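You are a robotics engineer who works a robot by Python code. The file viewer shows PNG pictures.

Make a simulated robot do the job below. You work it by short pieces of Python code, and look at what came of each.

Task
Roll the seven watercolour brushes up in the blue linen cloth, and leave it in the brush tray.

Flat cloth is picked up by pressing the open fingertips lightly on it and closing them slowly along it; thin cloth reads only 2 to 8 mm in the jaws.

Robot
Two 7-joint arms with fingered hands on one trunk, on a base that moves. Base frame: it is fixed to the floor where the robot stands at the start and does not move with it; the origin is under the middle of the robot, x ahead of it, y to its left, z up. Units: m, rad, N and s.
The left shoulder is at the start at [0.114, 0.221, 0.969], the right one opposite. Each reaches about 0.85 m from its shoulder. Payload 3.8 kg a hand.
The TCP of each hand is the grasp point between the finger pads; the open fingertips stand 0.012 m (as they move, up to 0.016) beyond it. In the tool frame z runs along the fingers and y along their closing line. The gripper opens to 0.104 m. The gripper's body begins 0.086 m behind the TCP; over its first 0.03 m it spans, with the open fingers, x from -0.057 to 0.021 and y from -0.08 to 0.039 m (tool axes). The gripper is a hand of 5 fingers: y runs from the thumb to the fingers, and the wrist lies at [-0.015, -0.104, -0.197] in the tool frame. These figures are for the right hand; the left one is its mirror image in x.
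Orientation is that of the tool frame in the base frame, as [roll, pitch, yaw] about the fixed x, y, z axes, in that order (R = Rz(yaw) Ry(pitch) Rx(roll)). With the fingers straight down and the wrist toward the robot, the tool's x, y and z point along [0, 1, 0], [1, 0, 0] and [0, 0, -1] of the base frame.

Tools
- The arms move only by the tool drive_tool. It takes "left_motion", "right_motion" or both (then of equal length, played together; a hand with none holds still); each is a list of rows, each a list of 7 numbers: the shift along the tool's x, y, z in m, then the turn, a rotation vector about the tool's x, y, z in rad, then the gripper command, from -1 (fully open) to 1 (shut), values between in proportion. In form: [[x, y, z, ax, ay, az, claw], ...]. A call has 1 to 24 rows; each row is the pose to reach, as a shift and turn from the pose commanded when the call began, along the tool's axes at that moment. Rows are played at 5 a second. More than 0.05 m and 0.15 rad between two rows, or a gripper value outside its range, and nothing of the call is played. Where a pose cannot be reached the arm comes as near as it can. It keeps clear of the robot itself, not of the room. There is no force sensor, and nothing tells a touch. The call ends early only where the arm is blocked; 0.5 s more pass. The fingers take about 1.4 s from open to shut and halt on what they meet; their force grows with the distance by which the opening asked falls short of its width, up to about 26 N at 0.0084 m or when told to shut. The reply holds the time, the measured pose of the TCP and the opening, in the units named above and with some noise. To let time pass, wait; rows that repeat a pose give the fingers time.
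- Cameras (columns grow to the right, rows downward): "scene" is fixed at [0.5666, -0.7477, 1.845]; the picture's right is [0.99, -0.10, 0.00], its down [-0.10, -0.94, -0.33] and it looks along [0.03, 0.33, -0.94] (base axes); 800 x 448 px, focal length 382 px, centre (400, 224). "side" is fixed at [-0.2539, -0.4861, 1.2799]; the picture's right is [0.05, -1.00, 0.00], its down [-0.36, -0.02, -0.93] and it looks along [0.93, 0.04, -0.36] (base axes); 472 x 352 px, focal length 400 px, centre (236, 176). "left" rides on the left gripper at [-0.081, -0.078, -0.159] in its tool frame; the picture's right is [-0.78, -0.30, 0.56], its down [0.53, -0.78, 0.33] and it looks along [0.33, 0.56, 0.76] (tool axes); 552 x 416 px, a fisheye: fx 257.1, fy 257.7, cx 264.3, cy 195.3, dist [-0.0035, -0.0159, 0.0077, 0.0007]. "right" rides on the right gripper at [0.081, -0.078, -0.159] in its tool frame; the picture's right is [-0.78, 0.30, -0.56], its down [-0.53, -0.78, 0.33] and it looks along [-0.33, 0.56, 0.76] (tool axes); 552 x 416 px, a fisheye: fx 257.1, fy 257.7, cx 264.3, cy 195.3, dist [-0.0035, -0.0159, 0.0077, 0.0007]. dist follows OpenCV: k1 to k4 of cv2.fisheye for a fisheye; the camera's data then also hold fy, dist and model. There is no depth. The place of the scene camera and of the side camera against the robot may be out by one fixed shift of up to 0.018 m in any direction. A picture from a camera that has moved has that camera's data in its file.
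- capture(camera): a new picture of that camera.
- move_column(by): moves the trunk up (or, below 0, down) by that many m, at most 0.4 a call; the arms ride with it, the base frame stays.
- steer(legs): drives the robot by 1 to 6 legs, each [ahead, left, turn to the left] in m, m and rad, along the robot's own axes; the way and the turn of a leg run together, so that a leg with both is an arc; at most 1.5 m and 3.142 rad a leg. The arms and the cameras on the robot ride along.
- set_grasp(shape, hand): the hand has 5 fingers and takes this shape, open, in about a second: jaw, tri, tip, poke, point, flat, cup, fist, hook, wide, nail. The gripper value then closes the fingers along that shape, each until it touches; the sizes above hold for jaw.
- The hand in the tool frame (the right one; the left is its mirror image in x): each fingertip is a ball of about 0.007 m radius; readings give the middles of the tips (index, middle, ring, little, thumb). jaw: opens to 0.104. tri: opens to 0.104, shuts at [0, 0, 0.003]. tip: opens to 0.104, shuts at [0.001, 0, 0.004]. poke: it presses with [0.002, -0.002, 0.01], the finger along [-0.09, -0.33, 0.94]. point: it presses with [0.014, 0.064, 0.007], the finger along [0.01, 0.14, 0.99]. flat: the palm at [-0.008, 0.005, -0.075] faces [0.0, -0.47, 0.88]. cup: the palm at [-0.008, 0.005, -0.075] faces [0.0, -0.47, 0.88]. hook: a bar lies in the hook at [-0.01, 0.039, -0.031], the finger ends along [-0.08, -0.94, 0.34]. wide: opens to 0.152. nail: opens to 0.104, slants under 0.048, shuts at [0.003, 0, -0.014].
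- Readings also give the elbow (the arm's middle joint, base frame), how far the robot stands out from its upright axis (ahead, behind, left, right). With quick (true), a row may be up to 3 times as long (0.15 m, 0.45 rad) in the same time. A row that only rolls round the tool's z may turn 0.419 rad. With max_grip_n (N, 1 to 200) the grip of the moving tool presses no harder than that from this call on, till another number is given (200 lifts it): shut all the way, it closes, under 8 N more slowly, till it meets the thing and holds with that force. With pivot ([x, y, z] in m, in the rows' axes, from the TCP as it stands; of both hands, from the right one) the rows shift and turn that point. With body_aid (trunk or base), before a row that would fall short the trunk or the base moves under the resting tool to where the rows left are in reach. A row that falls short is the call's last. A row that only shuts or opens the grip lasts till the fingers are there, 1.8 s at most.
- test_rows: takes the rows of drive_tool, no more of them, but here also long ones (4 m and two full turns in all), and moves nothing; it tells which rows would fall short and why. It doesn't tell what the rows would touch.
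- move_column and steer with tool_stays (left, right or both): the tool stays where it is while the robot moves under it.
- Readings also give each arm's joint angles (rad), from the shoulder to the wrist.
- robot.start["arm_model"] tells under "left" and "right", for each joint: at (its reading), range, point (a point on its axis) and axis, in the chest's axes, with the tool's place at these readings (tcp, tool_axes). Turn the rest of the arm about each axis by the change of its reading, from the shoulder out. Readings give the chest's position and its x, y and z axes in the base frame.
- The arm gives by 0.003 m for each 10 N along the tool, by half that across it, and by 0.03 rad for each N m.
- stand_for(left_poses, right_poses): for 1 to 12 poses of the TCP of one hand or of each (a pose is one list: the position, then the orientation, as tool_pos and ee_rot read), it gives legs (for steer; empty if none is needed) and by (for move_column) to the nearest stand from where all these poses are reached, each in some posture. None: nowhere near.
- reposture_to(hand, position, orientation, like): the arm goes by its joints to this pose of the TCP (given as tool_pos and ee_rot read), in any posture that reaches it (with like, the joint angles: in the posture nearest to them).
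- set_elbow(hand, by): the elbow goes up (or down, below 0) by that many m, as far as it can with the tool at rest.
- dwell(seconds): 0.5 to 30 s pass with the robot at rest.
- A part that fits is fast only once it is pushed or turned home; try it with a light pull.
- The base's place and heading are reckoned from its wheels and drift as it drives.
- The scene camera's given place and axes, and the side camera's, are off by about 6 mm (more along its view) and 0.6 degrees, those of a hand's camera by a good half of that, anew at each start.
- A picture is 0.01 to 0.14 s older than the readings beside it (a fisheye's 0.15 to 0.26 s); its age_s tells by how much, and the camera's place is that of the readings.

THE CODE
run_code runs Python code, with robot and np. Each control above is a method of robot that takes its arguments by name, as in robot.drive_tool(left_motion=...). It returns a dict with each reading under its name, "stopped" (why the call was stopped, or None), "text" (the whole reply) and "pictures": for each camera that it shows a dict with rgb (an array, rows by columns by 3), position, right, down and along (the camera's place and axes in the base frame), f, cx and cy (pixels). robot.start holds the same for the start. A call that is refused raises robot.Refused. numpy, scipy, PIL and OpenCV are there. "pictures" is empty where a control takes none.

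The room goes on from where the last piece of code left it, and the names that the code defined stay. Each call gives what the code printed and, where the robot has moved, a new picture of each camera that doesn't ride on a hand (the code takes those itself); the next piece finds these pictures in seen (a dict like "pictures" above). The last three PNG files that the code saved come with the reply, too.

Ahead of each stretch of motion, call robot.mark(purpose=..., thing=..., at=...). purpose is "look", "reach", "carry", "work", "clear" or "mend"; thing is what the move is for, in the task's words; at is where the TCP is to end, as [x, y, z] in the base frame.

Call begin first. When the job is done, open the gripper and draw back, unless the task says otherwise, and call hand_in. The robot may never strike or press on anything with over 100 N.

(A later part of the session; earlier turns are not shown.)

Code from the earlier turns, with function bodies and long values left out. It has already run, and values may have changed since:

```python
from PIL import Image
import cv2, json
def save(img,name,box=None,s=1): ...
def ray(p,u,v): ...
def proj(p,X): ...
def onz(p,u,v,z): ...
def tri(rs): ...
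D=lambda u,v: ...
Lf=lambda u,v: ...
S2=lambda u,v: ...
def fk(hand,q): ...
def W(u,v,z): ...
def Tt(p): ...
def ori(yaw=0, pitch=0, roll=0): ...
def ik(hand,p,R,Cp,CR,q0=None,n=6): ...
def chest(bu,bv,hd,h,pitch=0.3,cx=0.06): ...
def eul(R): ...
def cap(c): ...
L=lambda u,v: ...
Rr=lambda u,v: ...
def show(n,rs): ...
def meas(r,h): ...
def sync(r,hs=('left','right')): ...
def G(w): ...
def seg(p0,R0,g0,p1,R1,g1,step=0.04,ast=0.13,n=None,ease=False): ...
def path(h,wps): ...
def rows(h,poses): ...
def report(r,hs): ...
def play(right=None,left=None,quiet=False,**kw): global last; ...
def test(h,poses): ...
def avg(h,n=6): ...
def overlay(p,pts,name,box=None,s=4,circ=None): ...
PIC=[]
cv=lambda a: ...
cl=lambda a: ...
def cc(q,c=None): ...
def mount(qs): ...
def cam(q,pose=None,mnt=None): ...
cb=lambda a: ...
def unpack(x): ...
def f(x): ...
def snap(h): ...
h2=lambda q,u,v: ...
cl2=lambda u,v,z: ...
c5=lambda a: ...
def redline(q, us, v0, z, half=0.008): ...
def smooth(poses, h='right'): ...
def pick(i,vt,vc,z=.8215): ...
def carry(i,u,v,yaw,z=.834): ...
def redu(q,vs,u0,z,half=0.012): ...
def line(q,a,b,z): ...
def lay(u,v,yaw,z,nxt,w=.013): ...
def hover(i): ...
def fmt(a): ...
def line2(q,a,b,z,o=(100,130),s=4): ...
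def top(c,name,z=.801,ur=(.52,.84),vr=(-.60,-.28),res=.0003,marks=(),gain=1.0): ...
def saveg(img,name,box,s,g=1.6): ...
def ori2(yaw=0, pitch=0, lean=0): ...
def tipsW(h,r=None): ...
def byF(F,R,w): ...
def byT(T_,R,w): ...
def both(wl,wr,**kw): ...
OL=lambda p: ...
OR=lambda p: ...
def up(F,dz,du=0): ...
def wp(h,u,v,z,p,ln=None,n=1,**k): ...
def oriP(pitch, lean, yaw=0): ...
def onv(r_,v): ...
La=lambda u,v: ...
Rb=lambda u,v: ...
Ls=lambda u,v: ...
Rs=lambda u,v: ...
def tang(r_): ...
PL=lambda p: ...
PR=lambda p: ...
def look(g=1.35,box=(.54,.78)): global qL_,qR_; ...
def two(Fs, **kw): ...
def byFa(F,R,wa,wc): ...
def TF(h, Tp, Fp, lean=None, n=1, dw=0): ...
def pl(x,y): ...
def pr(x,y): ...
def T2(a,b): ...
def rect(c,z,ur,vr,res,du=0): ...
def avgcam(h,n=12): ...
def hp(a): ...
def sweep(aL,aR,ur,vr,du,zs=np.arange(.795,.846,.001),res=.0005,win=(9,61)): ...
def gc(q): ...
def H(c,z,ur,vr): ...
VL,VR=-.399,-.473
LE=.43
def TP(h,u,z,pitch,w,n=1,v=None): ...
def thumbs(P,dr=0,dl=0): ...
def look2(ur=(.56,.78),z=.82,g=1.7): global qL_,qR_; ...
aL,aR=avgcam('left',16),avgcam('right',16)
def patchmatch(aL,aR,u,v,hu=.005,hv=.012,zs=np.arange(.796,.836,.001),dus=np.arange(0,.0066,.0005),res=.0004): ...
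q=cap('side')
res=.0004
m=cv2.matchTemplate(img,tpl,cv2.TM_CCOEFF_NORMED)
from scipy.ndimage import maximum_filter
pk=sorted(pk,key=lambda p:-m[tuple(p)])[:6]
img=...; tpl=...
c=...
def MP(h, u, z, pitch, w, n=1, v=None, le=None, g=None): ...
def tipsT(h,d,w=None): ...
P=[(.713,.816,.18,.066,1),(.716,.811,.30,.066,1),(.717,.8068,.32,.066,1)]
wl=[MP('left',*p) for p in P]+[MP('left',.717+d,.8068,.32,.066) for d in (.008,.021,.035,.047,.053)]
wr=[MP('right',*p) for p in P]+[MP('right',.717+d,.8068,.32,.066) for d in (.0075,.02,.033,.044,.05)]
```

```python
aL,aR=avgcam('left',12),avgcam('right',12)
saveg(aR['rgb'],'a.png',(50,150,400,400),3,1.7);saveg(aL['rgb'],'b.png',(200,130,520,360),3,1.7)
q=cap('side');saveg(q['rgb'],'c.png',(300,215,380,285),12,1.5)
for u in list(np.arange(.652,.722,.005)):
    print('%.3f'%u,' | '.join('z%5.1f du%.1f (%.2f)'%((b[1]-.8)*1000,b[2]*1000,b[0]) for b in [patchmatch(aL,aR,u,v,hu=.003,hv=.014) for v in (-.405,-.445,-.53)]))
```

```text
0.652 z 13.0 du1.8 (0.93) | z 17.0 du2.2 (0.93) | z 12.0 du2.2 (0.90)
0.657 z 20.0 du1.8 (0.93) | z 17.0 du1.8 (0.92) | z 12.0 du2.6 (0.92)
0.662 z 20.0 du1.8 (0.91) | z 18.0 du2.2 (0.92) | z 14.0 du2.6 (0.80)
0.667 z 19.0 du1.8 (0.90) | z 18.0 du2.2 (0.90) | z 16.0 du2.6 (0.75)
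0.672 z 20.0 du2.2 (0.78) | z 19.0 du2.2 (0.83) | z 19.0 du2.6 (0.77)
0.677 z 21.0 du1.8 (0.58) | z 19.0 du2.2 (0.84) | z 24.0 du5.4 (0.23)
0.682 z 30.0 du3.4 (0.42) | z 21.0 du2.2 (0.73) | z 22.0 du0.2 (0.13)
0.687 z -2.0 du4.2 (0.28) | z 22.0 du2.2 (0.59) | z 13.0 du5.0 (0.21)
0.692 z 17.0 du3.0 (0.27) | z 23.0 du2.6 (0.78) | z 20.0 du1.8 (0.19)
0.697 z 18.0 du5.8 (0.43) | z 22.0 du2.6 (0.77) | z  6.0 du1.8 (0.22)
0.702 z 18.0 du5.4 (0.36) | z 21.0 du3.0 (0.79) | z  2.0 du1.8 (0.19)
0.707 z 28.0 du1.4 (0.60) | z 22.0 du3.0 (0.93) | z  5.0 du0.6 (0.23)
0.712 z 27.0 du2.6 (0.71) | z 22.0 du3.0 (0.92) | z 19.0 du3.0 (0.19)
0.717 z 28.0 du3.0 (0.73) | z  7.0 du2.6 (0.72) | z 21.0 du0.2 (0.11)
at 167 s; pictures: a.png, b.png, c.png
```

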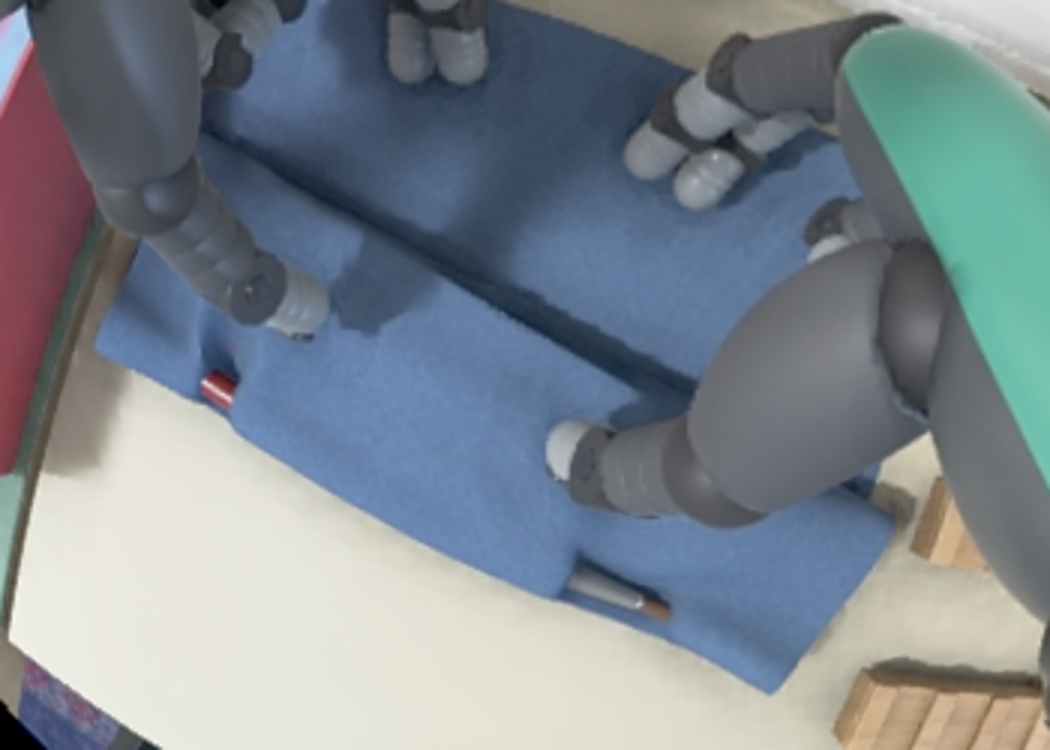

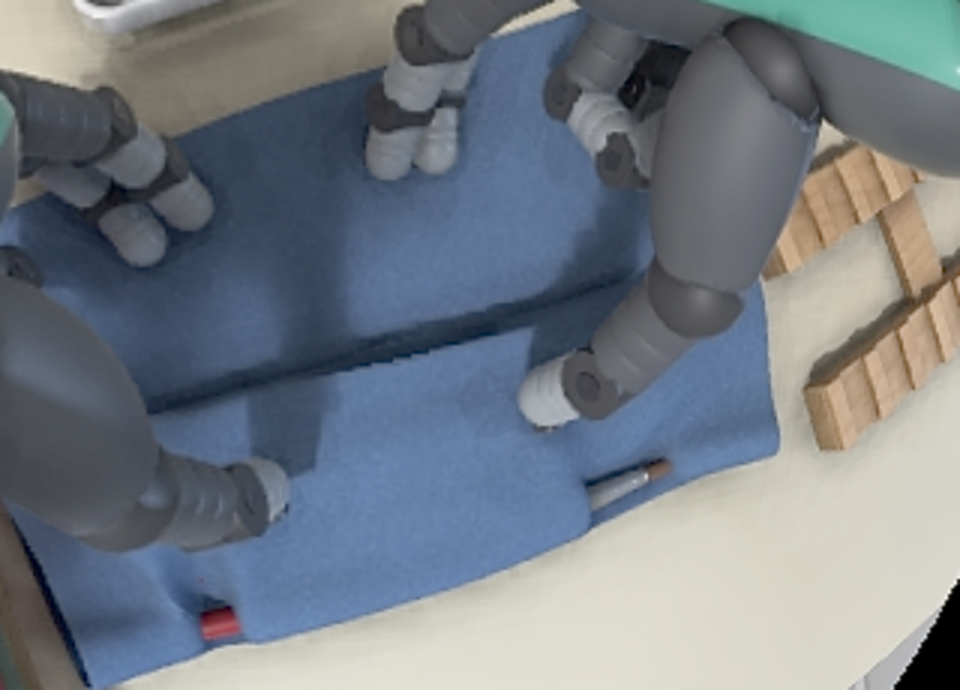

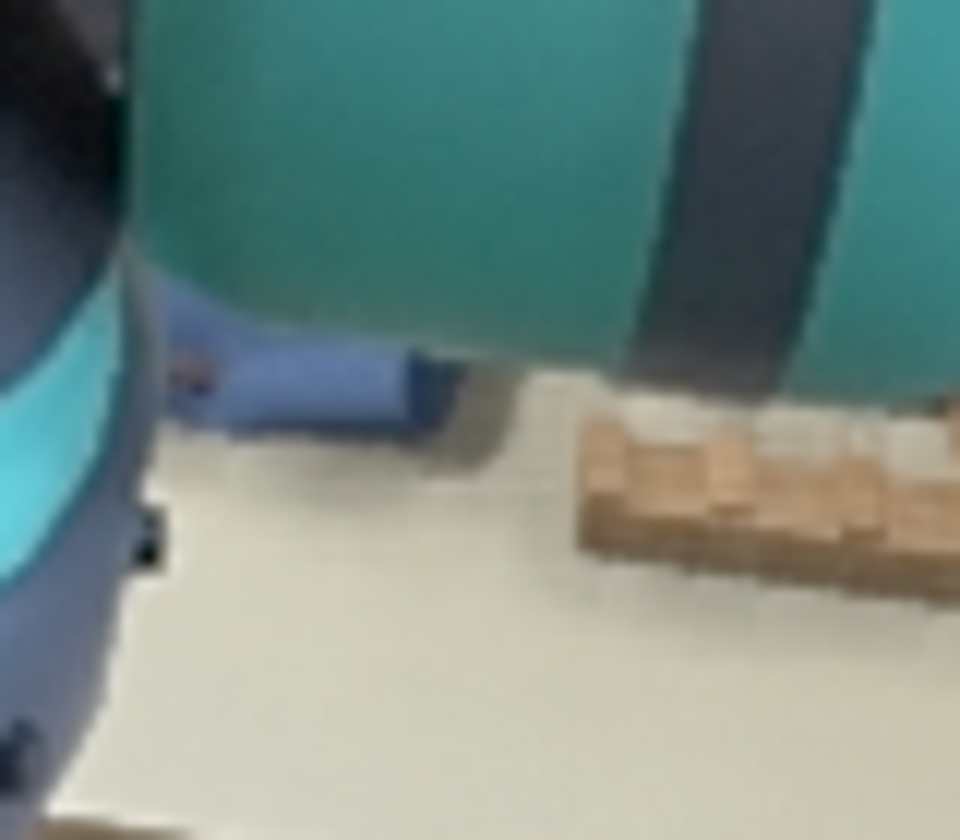

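```python
VL,VR,LE=-.382,-.508,.29
wl=[MP('left',.764,.812,.36,.060,v=-.396,le=.41),MP('left',.748,.813,.44,.047,v=-.388,le=.35),MP('left',.732,.811,.52,.036),MP('left',.719,.8105,.54,.032),MP('left',.710,.812,.54,.028),MP('left',.708,.819,.52,.016)]
wr=[MP('right',.759,.812,.36,.060,v=-.480,le=.41),MP('right',.738,.813,.44,.047,v=-.496,le=.35),MP('right',.717,.811,.52,.036),MP('right',.703,.8105,.54,.032),MP('right',.694,.812,.54,.028),MP('right',.692,.819,.52,.016)]
for h,w in (('left',wl),('right',wr)):
    print([tipsT(h,d)[1:] for d in w])
for a,b in zip(wl,wr): print(round(np.linalg.norm(a['p']+a['R']@np.array([-.081,-.078,-.159])-b['p']-b['R']@np.array([.081,-.078,-.159])),3),end=' ')
robot.mark(purpose='mend',thing='blue linen cloth',at=[float(x) for x in wr[-1]['p']])
r=both(wl,wr,max_grip_n=8)
look(1.7,(.60,.84))
```

```text
[[[0.764, -0.3895, 0.812], [0.6963, -0.3972, 0.8422]], [[0.748, -0.3811, 0.813], [0.6945, -0.389, 0.8426]], [[0.732, -0.3747, 0.811], [0.6903, -0.3829, 0.8389]], [[0.719, -0.3747, 0.8105], [0.6813, -0.3829, 0.8371]], [[0.71, -0.3747, 0.812], [0.6758, -0.3829, 0.8366]], [[0.708, -0.3747, 0.819], [0.6837, -0.3829, 0.8369]]]
[[[0.759, -0.4865, 0.812], [0.6913, -0.4788, 0.8422]], [[0.738, -0.5029, 0.813], [0.6845, -0.495, 0.8426]], [[0.717, -0.5153, 0.811], [0.6753, -0.5071, 0.8389]], [[0.703, -0.5153, 0.8105], [0.6653, -0.5071, 0.8371]], [[0.694, -0.5153, 0.812], [0.6598, -0.5071, 0.8366]], [[0.692, -0.5153, 0.819], [0.6677, -0.5071, 0.8369]]]
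0.062 0.066 0.063 0.064 0.064 0.064 right t 168.5 at [ 0.6784 -0.5121  0.8312] err [-0.0037 -0.0041 -0.0008] rot err [0.002 0.006 0.003] w 0.0244 q [1.292, 0.935, -1.384, 1.754, 1.375, -1.206, 0.934] elbow [ 0.43 -0.8   1.09]
left t 168.5 at [ 0.6995 -0.3846  0.8303] err [ 0.0013 -0.0026 -0.0017] rot err [0.002 0.    0.001] w 0.0276 q [0.894, 0.237, -0.824, 1.525, 0.759, -1.618, 1.021] elbow [ 0.48 -0.09  0.96]
left tips [[0.7145, -0.3918, 0.821], [0.7132, -0.3736, 0.8164], [0.6784, -0.3823, 0.8394]] [[-0.009, 0.0196, 0.0041], [0.0098, 0.0208, 0.0034], [0.0007, -0.0208, 0.0033]]
right tips [[0.6991, -0.4977, 0.8205], [0.6962, -0.5153, 0.8184], [0.6637, -0.507, 0.8395]] [[0.0094, 0.0204, 0.0044], [-0.0084, 0.019, 0.0025], [0.0002, -0.0198, 0.0028]]
at 170 s; pictures: scene, side, a.png, b.png, c.png
```

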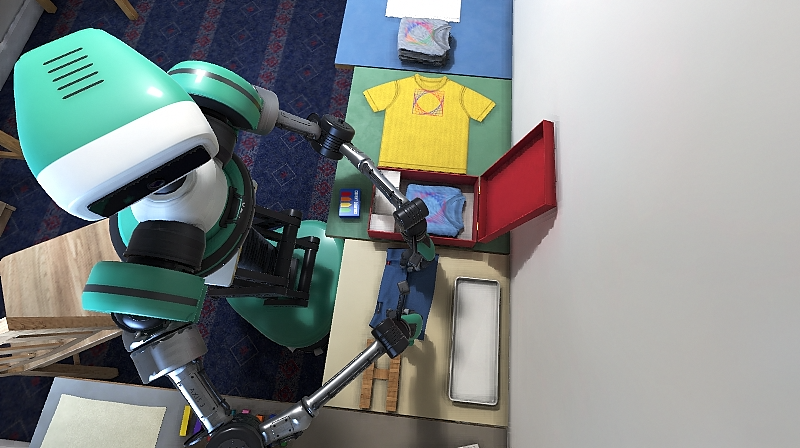

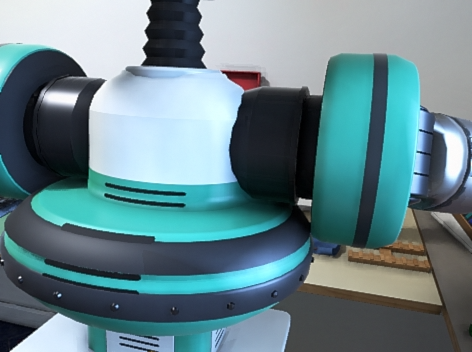

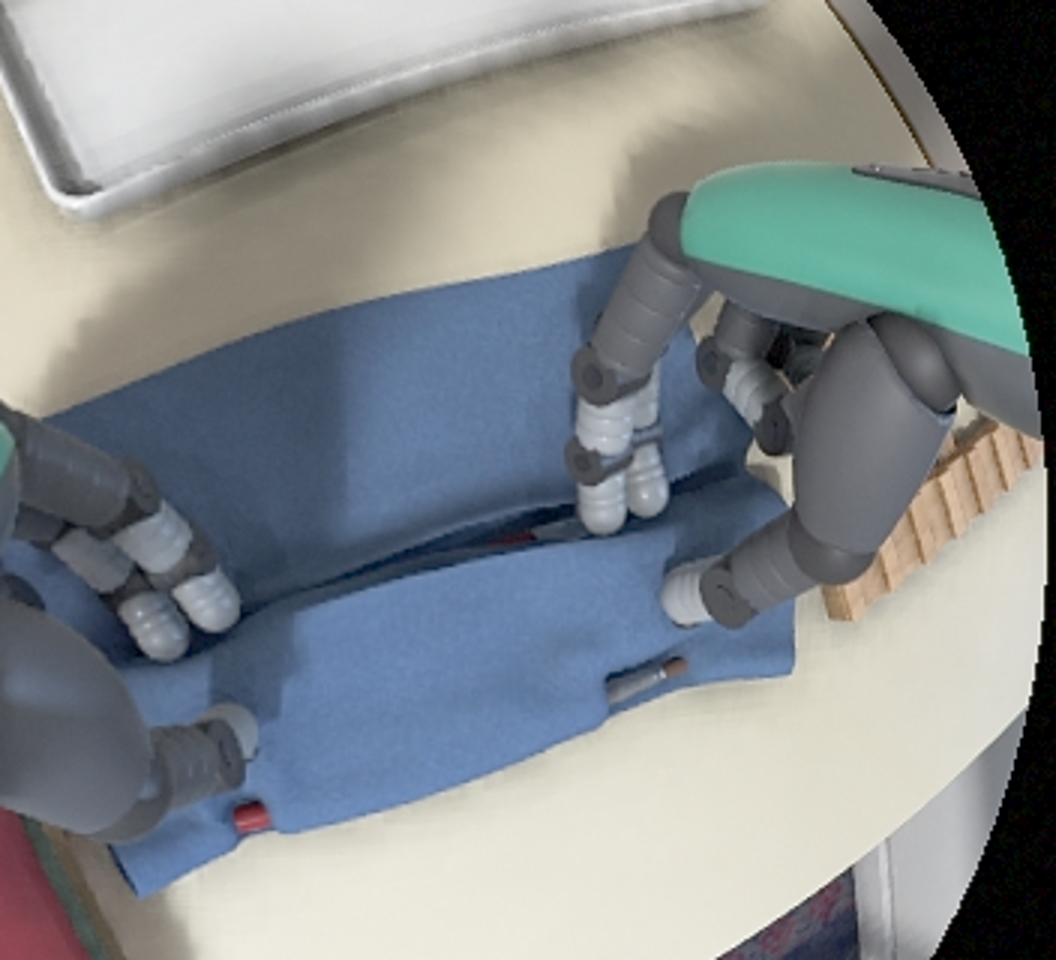

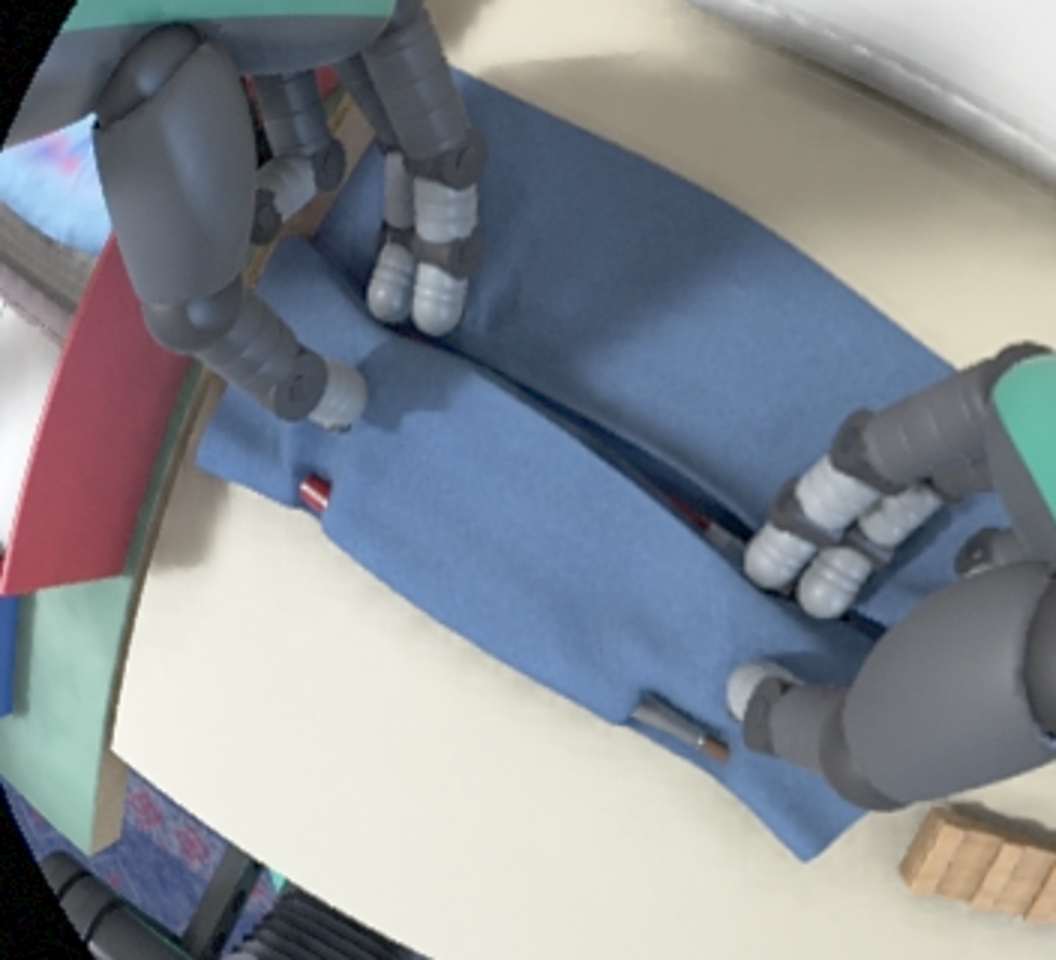

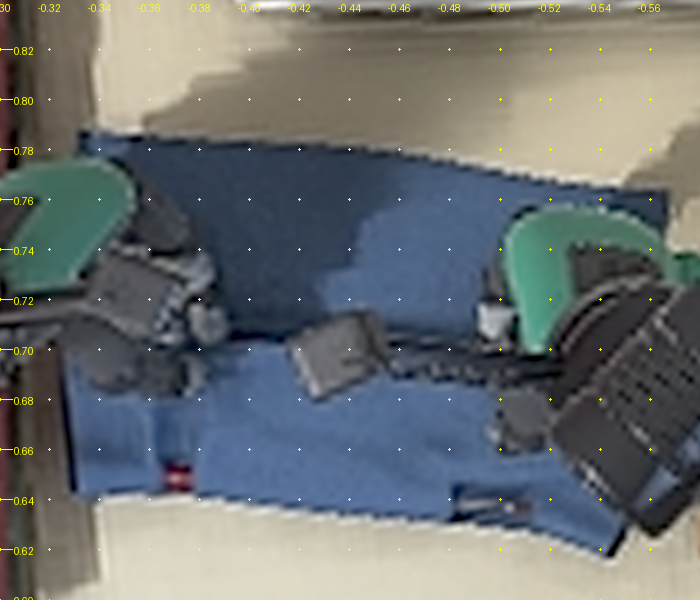

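```python
aL,aR=avgcam('left',12),avgcam('right',12)
saveg(aR['rgb'],'a.png',(70,100,320,280),5,2.2);saveg(aL['rgb'],'b.png',(225,140,475,280),5,2.2)
q=cap('side');saveg(q['rgb'],'c.png',(300,215,380,285),12,1.5)
```

```text
at 170 s; pictures: a.png, b.png, c.png
```

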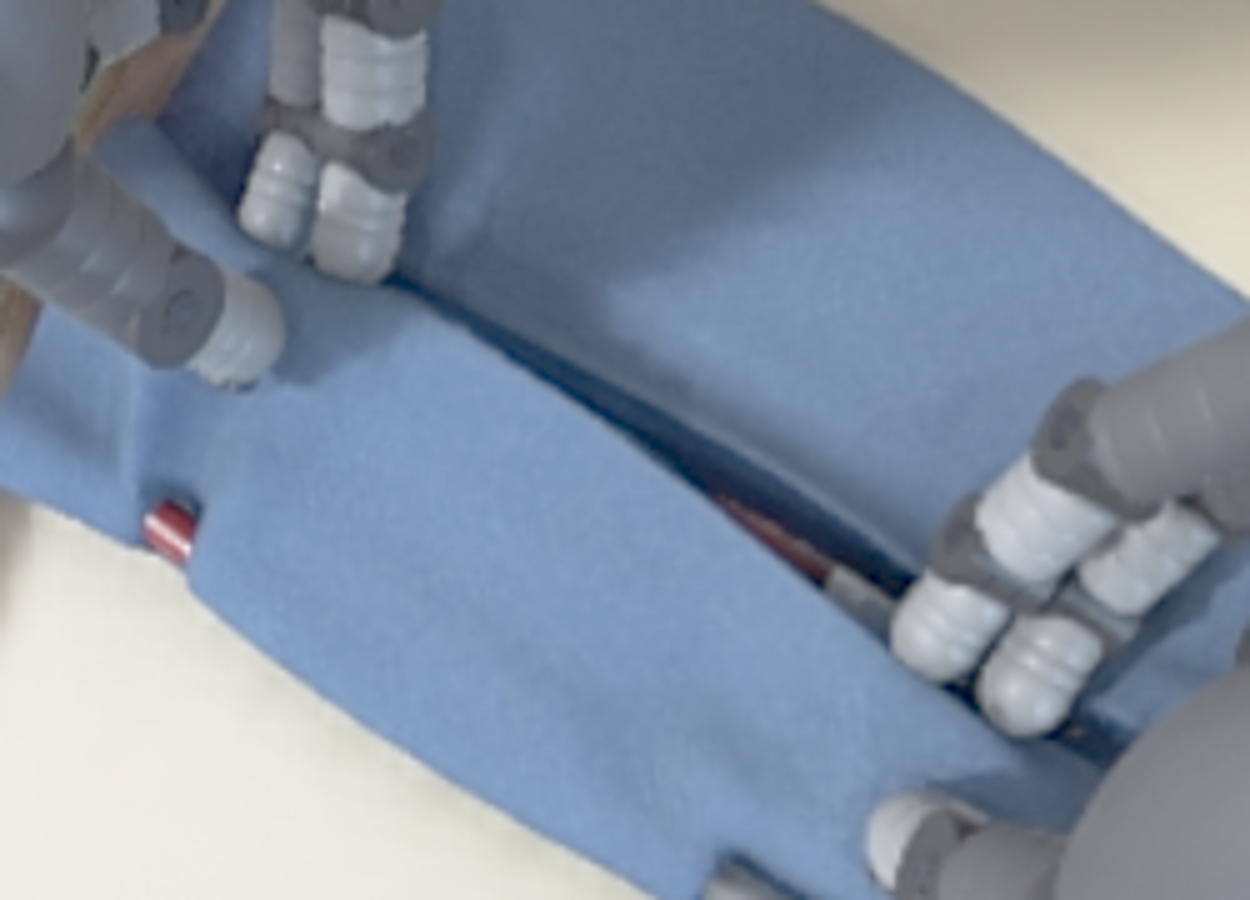

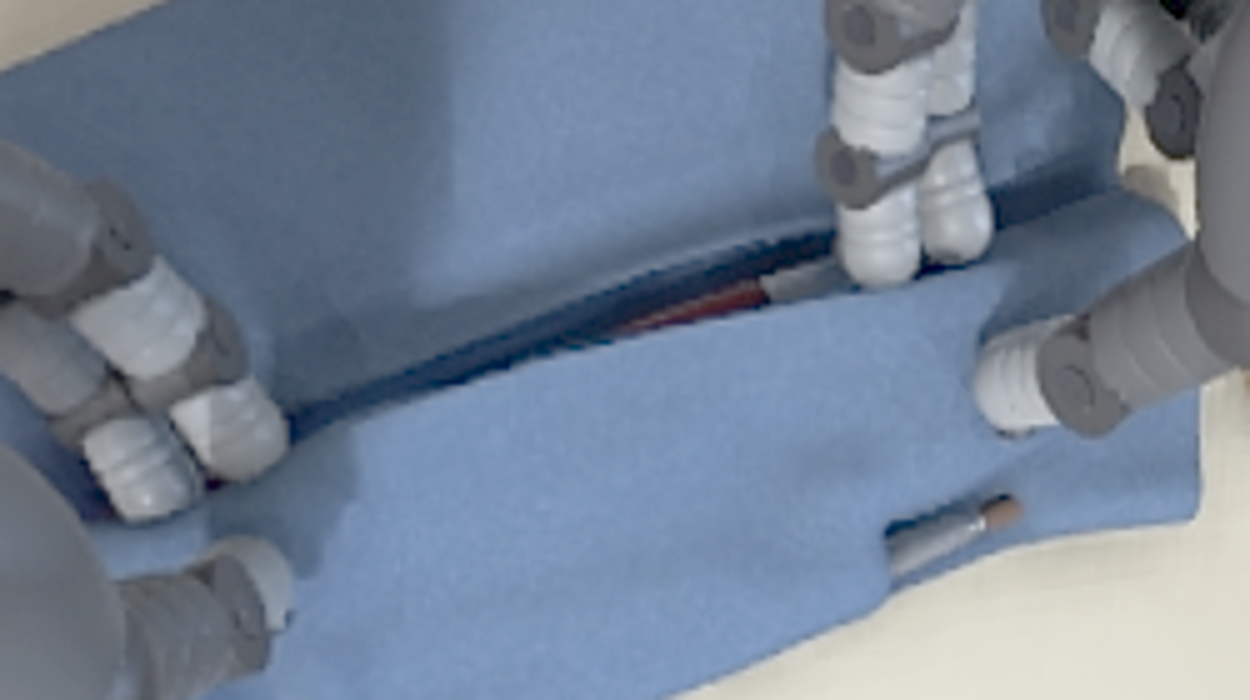

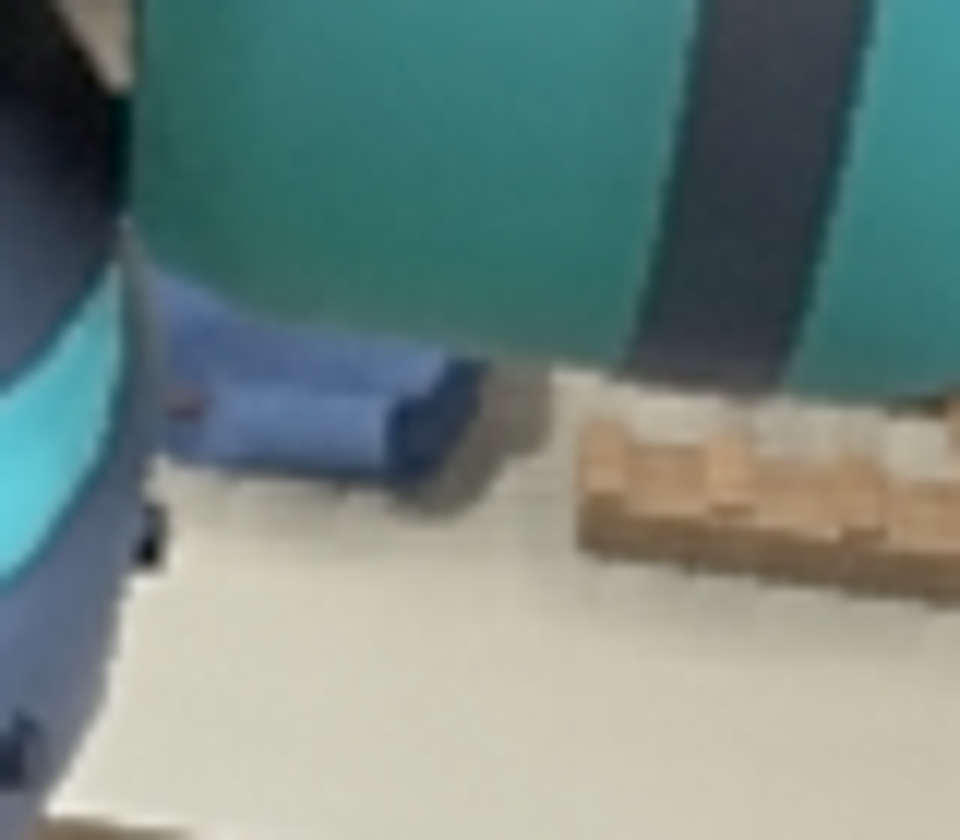

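```python
def T3(a,b):
    X,e=tri([ray(aL,*a),ray(aR,*b)]);return Tt(X).round(4).tolist(),round(e[0],4)
L=lambda x,y:(225+x/5-.4,140+y/5-.4);R_=lambda x,y:(70+x/5-.4,100+y/5-.4)
print('front ferrule junction',T3(L(765,290),R_(828,577)))
print('right index tip',T3(L(878,245),R_(937,636)),'right middle',T3(L(957,226),R_(1027,688)))
print('left index tip',T3(L(240,437),R_(355,240)),'left middle',T3(L(147,475),R_(277,213)))
print('red back',T3((200+253/3,20+818/3),(316/3,40+493/3)))
for u in list(np.arange(.640,.73,.005)):
    print('%.3f'%u,' | '.join('z%5.1f du%.1f (%.2f)'%((b[1]-.8)*1000,b[2]*1000,b[0]) for b in [patchmatch(aL,aR,u,v,hu=.003,hv=.012) for v in (-.41,-.44,-.47)]))
top(aL,'a.png',z=.815,ur=(.60,.80),vr=(-.59,-.30),res=.00025,gain=2);top(aR,'b.png',z=.815,ur=(.60,.80),vr=(-.59,-.30),res=.00025,gain=2)
```

```text
front ferrule junction ([0.6934, -0.4799, 0.8098], 0.0021)
right index tip ([0.6925, -0.4992, 0.8187], 0.002) right middle ([0.6898, -0.5157, 0.8174], 0.003)
left index tip ([0.7097, -0.3912, 0.8332], 0.002) left middle ([0.7091, -0.3752, 0.8304], 0.0012)
red back ([0.6551, -0.3761, 0.8209], 0.0018)
0.640 z 20.0 du2.6 (0.92) | z 13.0 du3.0 (0.94) | z 11.0 du3.0 (0.74)
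0.645 z 17.0 du2.6 (0.96) | z 15.0 du3.0 (0.91) | z 12.0 du3.4 (0.86)
0.650 z 35.0 du2.2 (0.92) | z 15.0 du3.4 (0.94) | z 13.0 du3.4 (0.89)
0.655 z 17.0 du3.0 (0.94) | z 15.0 du3.4 (0.95) | z 14.0 du3.8 (0.89)
0.660 z 17.0 du3.0 (0.91) | z 15.0 du3.4 (0.95) | z 13.0 du3.8 (0.92)
0.665 z 17.0 du3.4 (0.91) | z 16.0 du3.4 (0.90) | z 13.0 du3.8 (0.90)
0.670 z 18.0 du3.4 (0.86) | z 17.0 du3.8 (0.88) | z 15.0 du4.2 (0.83)
0.675 z 19.0 du3.4 (0.83) | z 19.0 du3.8 (0.91) | z 17.0 du4.2 (0.85)
0.680 z 21.0 du3.8 (0.63) | z 20.0 du3.8 (0.94) | z 19.0 du4.2 (0.86)
0.685 z 24.0 du3.8 (0.55) | z 21.0 du3.8 (0.88) | z 20.0 du4.6 (0.95)
0.690 z 35.0 du3.4 (0.52) | z -4.0 du5.4 (0.84) | z  5.0 du4.6 (0.96)
0.695 z -4.0 du5.8 (0.72) | z 23.0 du4.6 (0.96) | z  5.0 du4.6 (0.92)
0.700 z 30.0 du4.2 (0.93) | z 22.0 du4.6 (0.95) | z -4.0 du5.4 (0.93)
0.705 z 28.0 du4.2 (0.87) | z  3.0 du5.0 (0.87) | z  4.0 du5.0 (0.94)
0.710 z 28.0 du3.0 (0.85) | z  1.0 du5.0 (0.58) | z -1.0 du5.0 (0.76)
0.715 z 30.0 du3.8 (0.39) | z  1.0 du5.0 (0.61) | z -2.0 du5.0 (0.80)
0.720 z  3.0 du5.0 (0.53) | z  1.0 du5.0 (0.71) | z -2.0 du5.4 (0.85)
0.725 z  4.0 du5.0 (0.52) | z  1.0 du5.4 (0.54) | z -2.0 du5.4 (0.87)
at 170 s; pictures: a.png, b.png
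```

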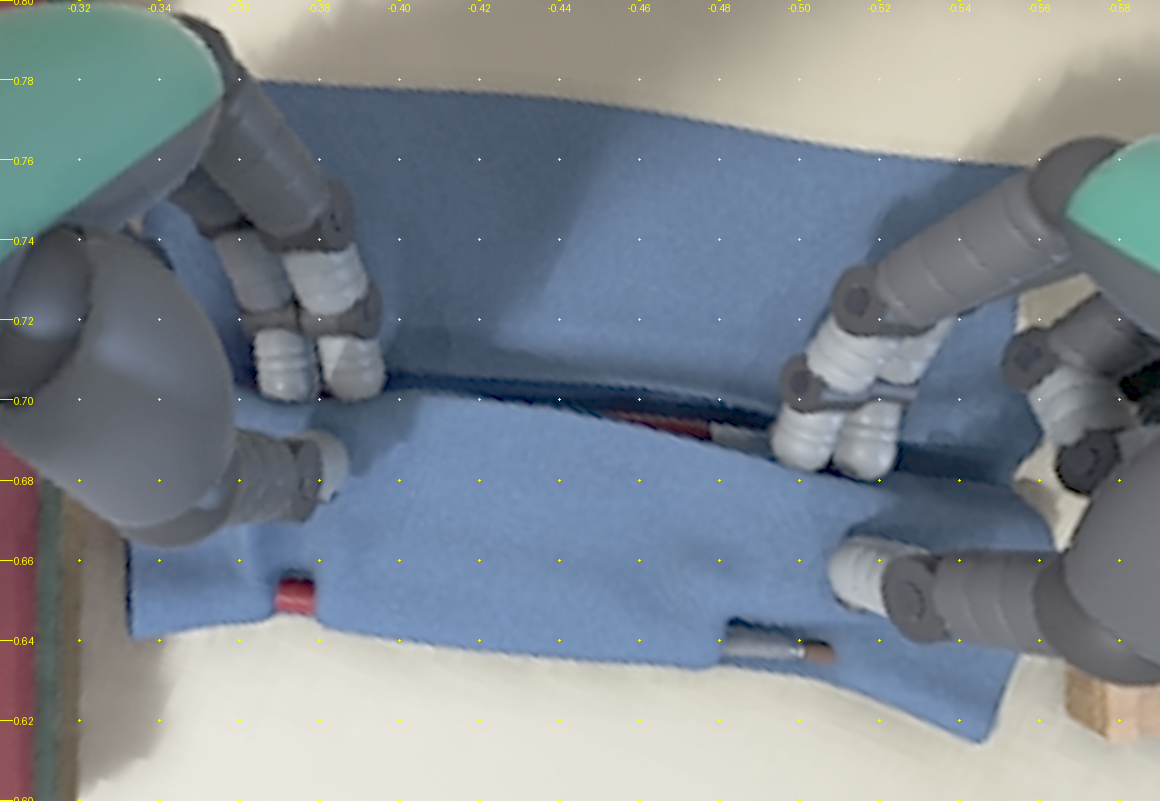

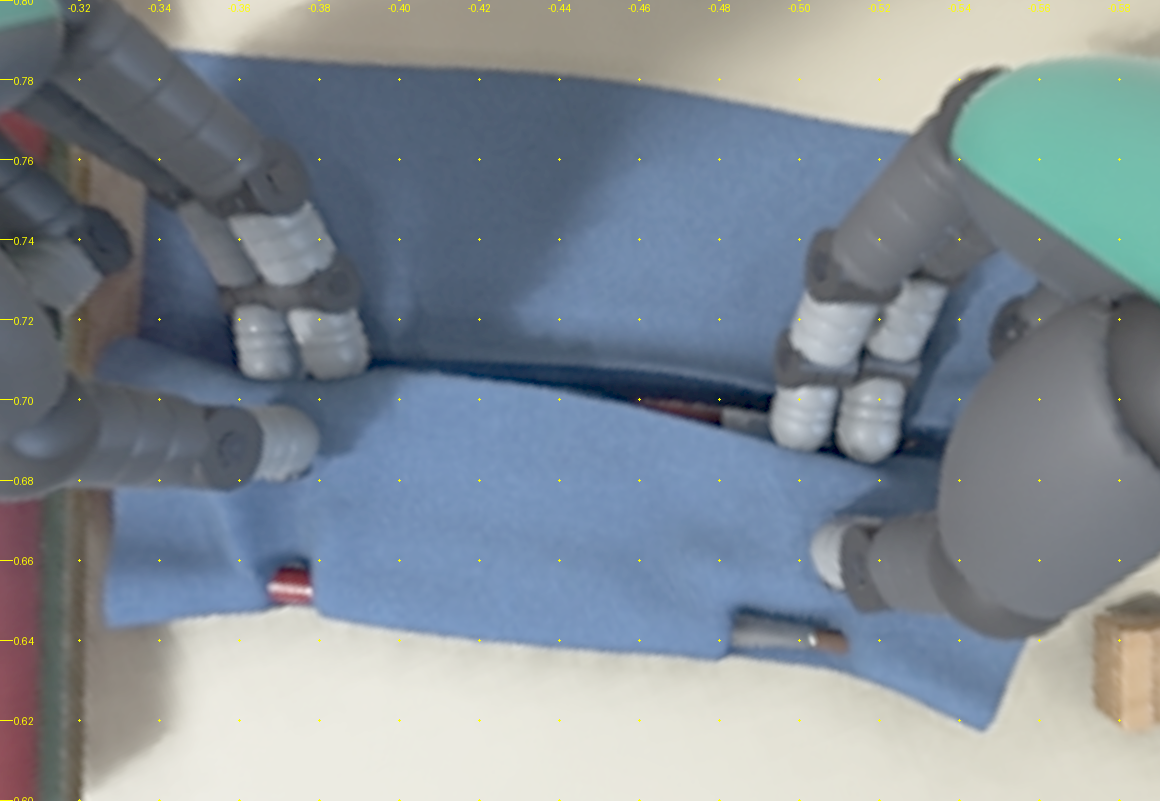

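```python
wl=[MP('left',.712,.8205,.38,.020),MP('left',.713,.8205,.24,.024),MP('left',.713,.8203,.10,.025),MP('left',.713,.820,.0,.025),MP('left',.713,.820,-.02,.025)]
wr=[MP('right',.695,.820,.38,.020),MP('right',.696,.8195,.24,.025),MP('right',.696,.819,.10,.027),MP('right',.696,.8185,-.02,.027),MP('right',.696,.818,-.05,.027)]
for h,w in (('left',wl),('right',wr)): print([tipsT(h,d)[1:] for d in w[-2:]])
robot.mark(purpose='mend',thing='blue linen cloth',at=[float(x) for x in wr[-1]['p']])
r=both(wl,wr,max_grip_n=20)
r=both([dict(g=1.0,n=5)],[dict(g=1.0,n=5)],max_grip_n=4)
look(1.7,(.60,.84))
```

```text
[[[0.713, -0.3747, 0.82], [0.674, -0.3829, 0.8235]], [[0.713, -0.3747, 0.82], [0.6739, -0.3829, 0.8227]]]
[[[0.696, -0.5153, 0.8185], [0.6549, -0.5071, 0.8212]], [[0.696, -0.5153, 0.818], [0.6549, -0.5071, 0.8194]]]
right t 171.8 at [ 0.67   -0.5111  0.8228] err [-0.0052 -0.0031 -0.0005] rot err [ 0.001 -0.005  0.005] w 0.0273 q [1.115, 1.182, -1.442, 2.168, 0.553, -0.826, 1.382] elbow [ 0.36 -0.83  1.08]
left t 171.8 at [ 0.6944 -0.3836  0.825 ] err [ 0.001  -0.0016 -0.001 ] rot err [0.003 0.002 0.003] w 0.0256 q [0.698, 0.422, -0.969, 1.929, 0.25, -1.326, 1.189] elbow [ 0.43 -0.04  0.93]
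left tips [[0.713, -0.3918, 0.825], [0.7125, -0.3748, 0.8195], [0.6726, -0.3823, 0.8222]] [[-0.009, 0.0196, 0.0041], [0.0089, 0.019, 0.0045], [0.0007, -0.0208, 0.0033]]
right tips [[0.6953, -0.4986, 0.8226], [0.6965, -0.5149, 0.818], [0.6546, -0.5073, 0.8198]] [[0.0085, 0.02, 0.0043], [-0.0084, 0.021, 0.0041], [0.0, -0.0208, 0.0026]]
right t 173.7 at [ 0.6701 -0.5114  0.8225] err [-0.0051 -0.0034 -0.0008] rot err [ 0.001 -0.007  0.005] w 0.0149 q [1.115, 1.182, -1.442, 2.166, 0.555, -0.826, 1.381] elbow [ 0.36 -0.83  1.08]
left t 173.7 at [ 0.6943 -0.3837  0.8251] err [ 0.0009 -0.0017 -0.0009] rot err [0.005 0.003 0.002] w 0.017 q [0.698, 0.422, -0.967, 1.927, 0.251, -1.328, 1.189] elbow [ 0.43 -0.03  0.93]
left tips [[0.7068, -0.3914, 0.8264], [0.7069, -0.3744, 0.8206], [0.6821, -0.3831, 0.8259]] [[-0.0091, 0.0134, 0.0025], [0.0089, 0.0134, 0.0032], [-0.0011, -0.0113, 0.0002]]
right tips [[0.6881, -0.4995, 0.8233], [0.6882, -0.5146, 0.8179], [0.6642, -0.5067, 0.8214]] [[0.0079, 0.0129, 0.0031], [-0.0081, 0.0127, 0.0039], [0.0009, -0.0111, 0.0017]]
at 175 s; pictures: scene, side, a.png, b.png, c.png
```

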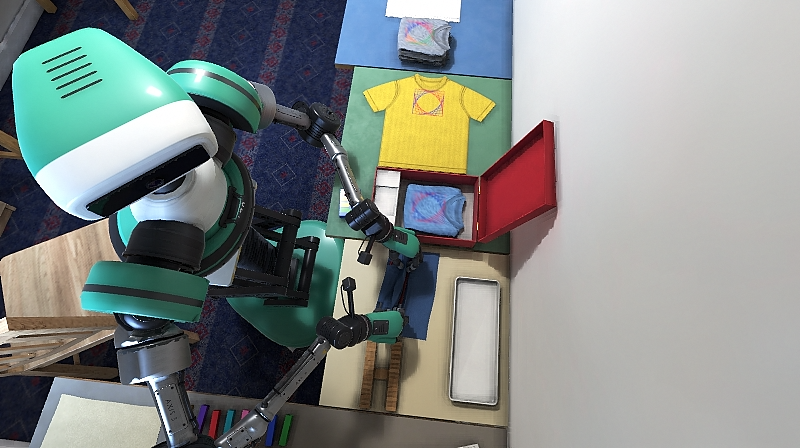

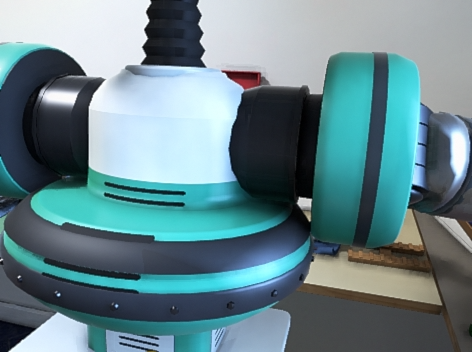

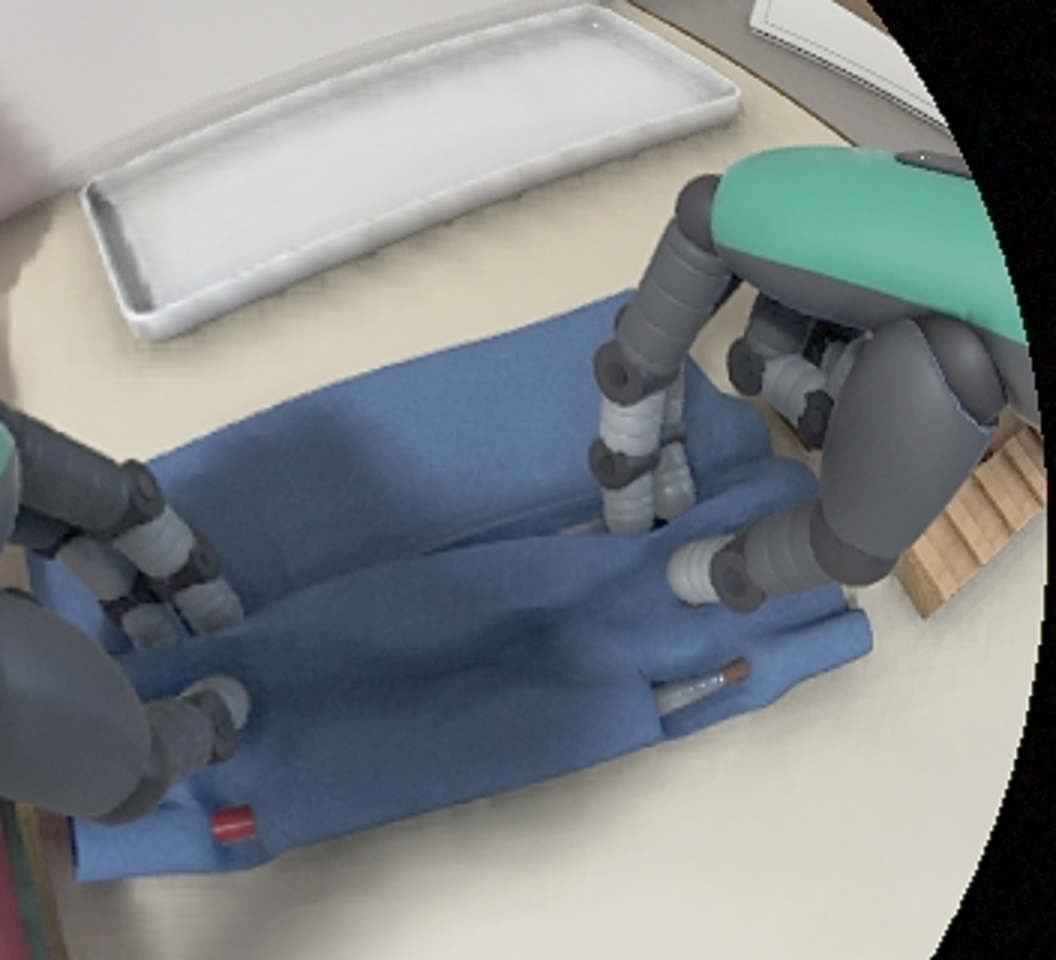

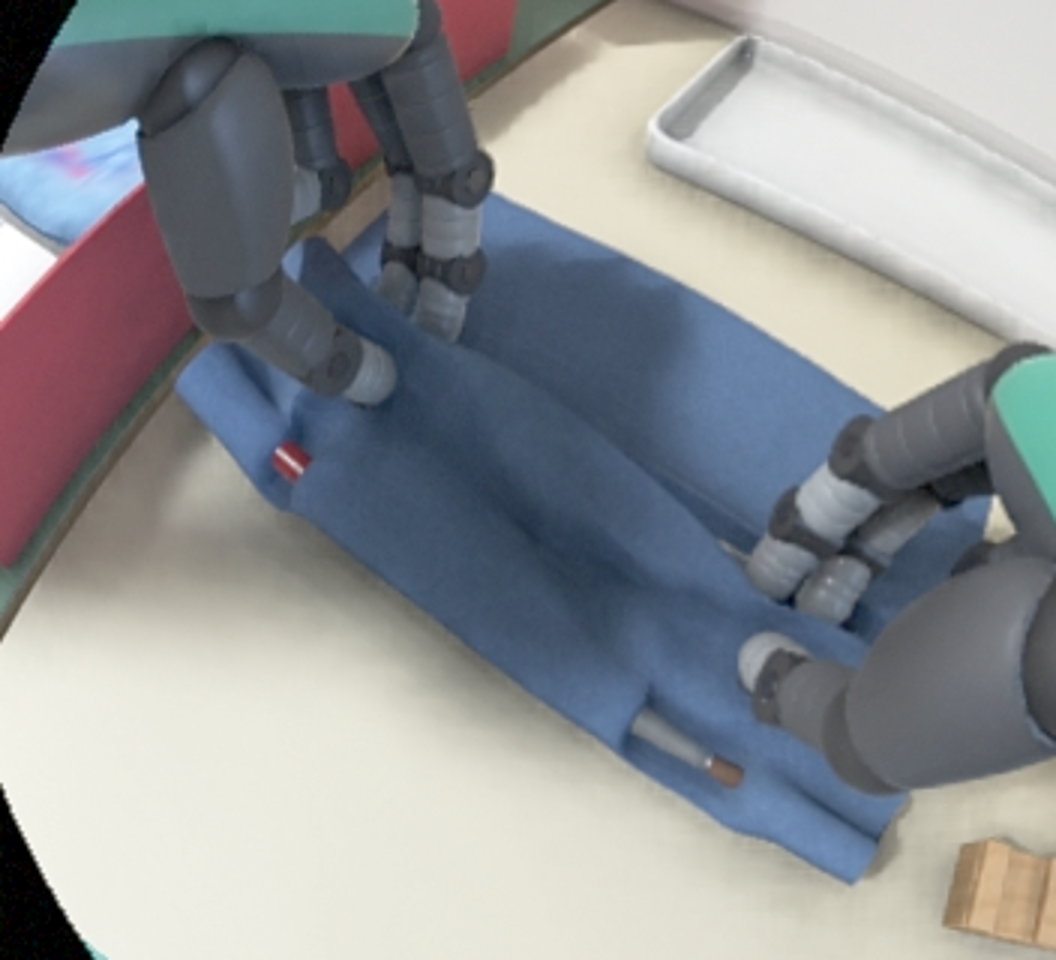

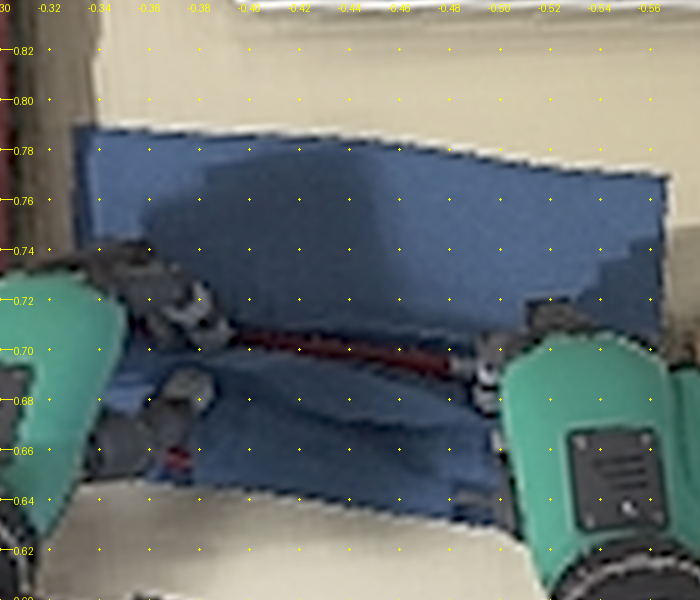

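```python
t=robot.test_rows(right_motion=[[0,0,0,0,0,0,1]])
print({k:t[k] for k in t if 'width' in k or 'fingertips' in k or k=='time'})
aL,aR=avgcam('left',8),avgcam('right',8)
saveg(aR['rgb'],'a.png',(50,100,320,340),4,2.2);saveg(aL['rgb'],'b.png',(215,140,500,320),4,2.2)
q=cap('side');saveg(q['rgb'],'c.png',(300,215,380,285),12,1.5)
```

```text
{'right fingertips at the last pose, as now bent (base frame)': [[0.563, -0.632, 0.823], [0.561, -0.647, 0.819], [0.536, -0.677, 0.875], [0.532, -0.689, 0.878], [0.545, -0.635, 0.821]]}
at 175 s; pictures: scene, side, a.png, b.png, c.png
```

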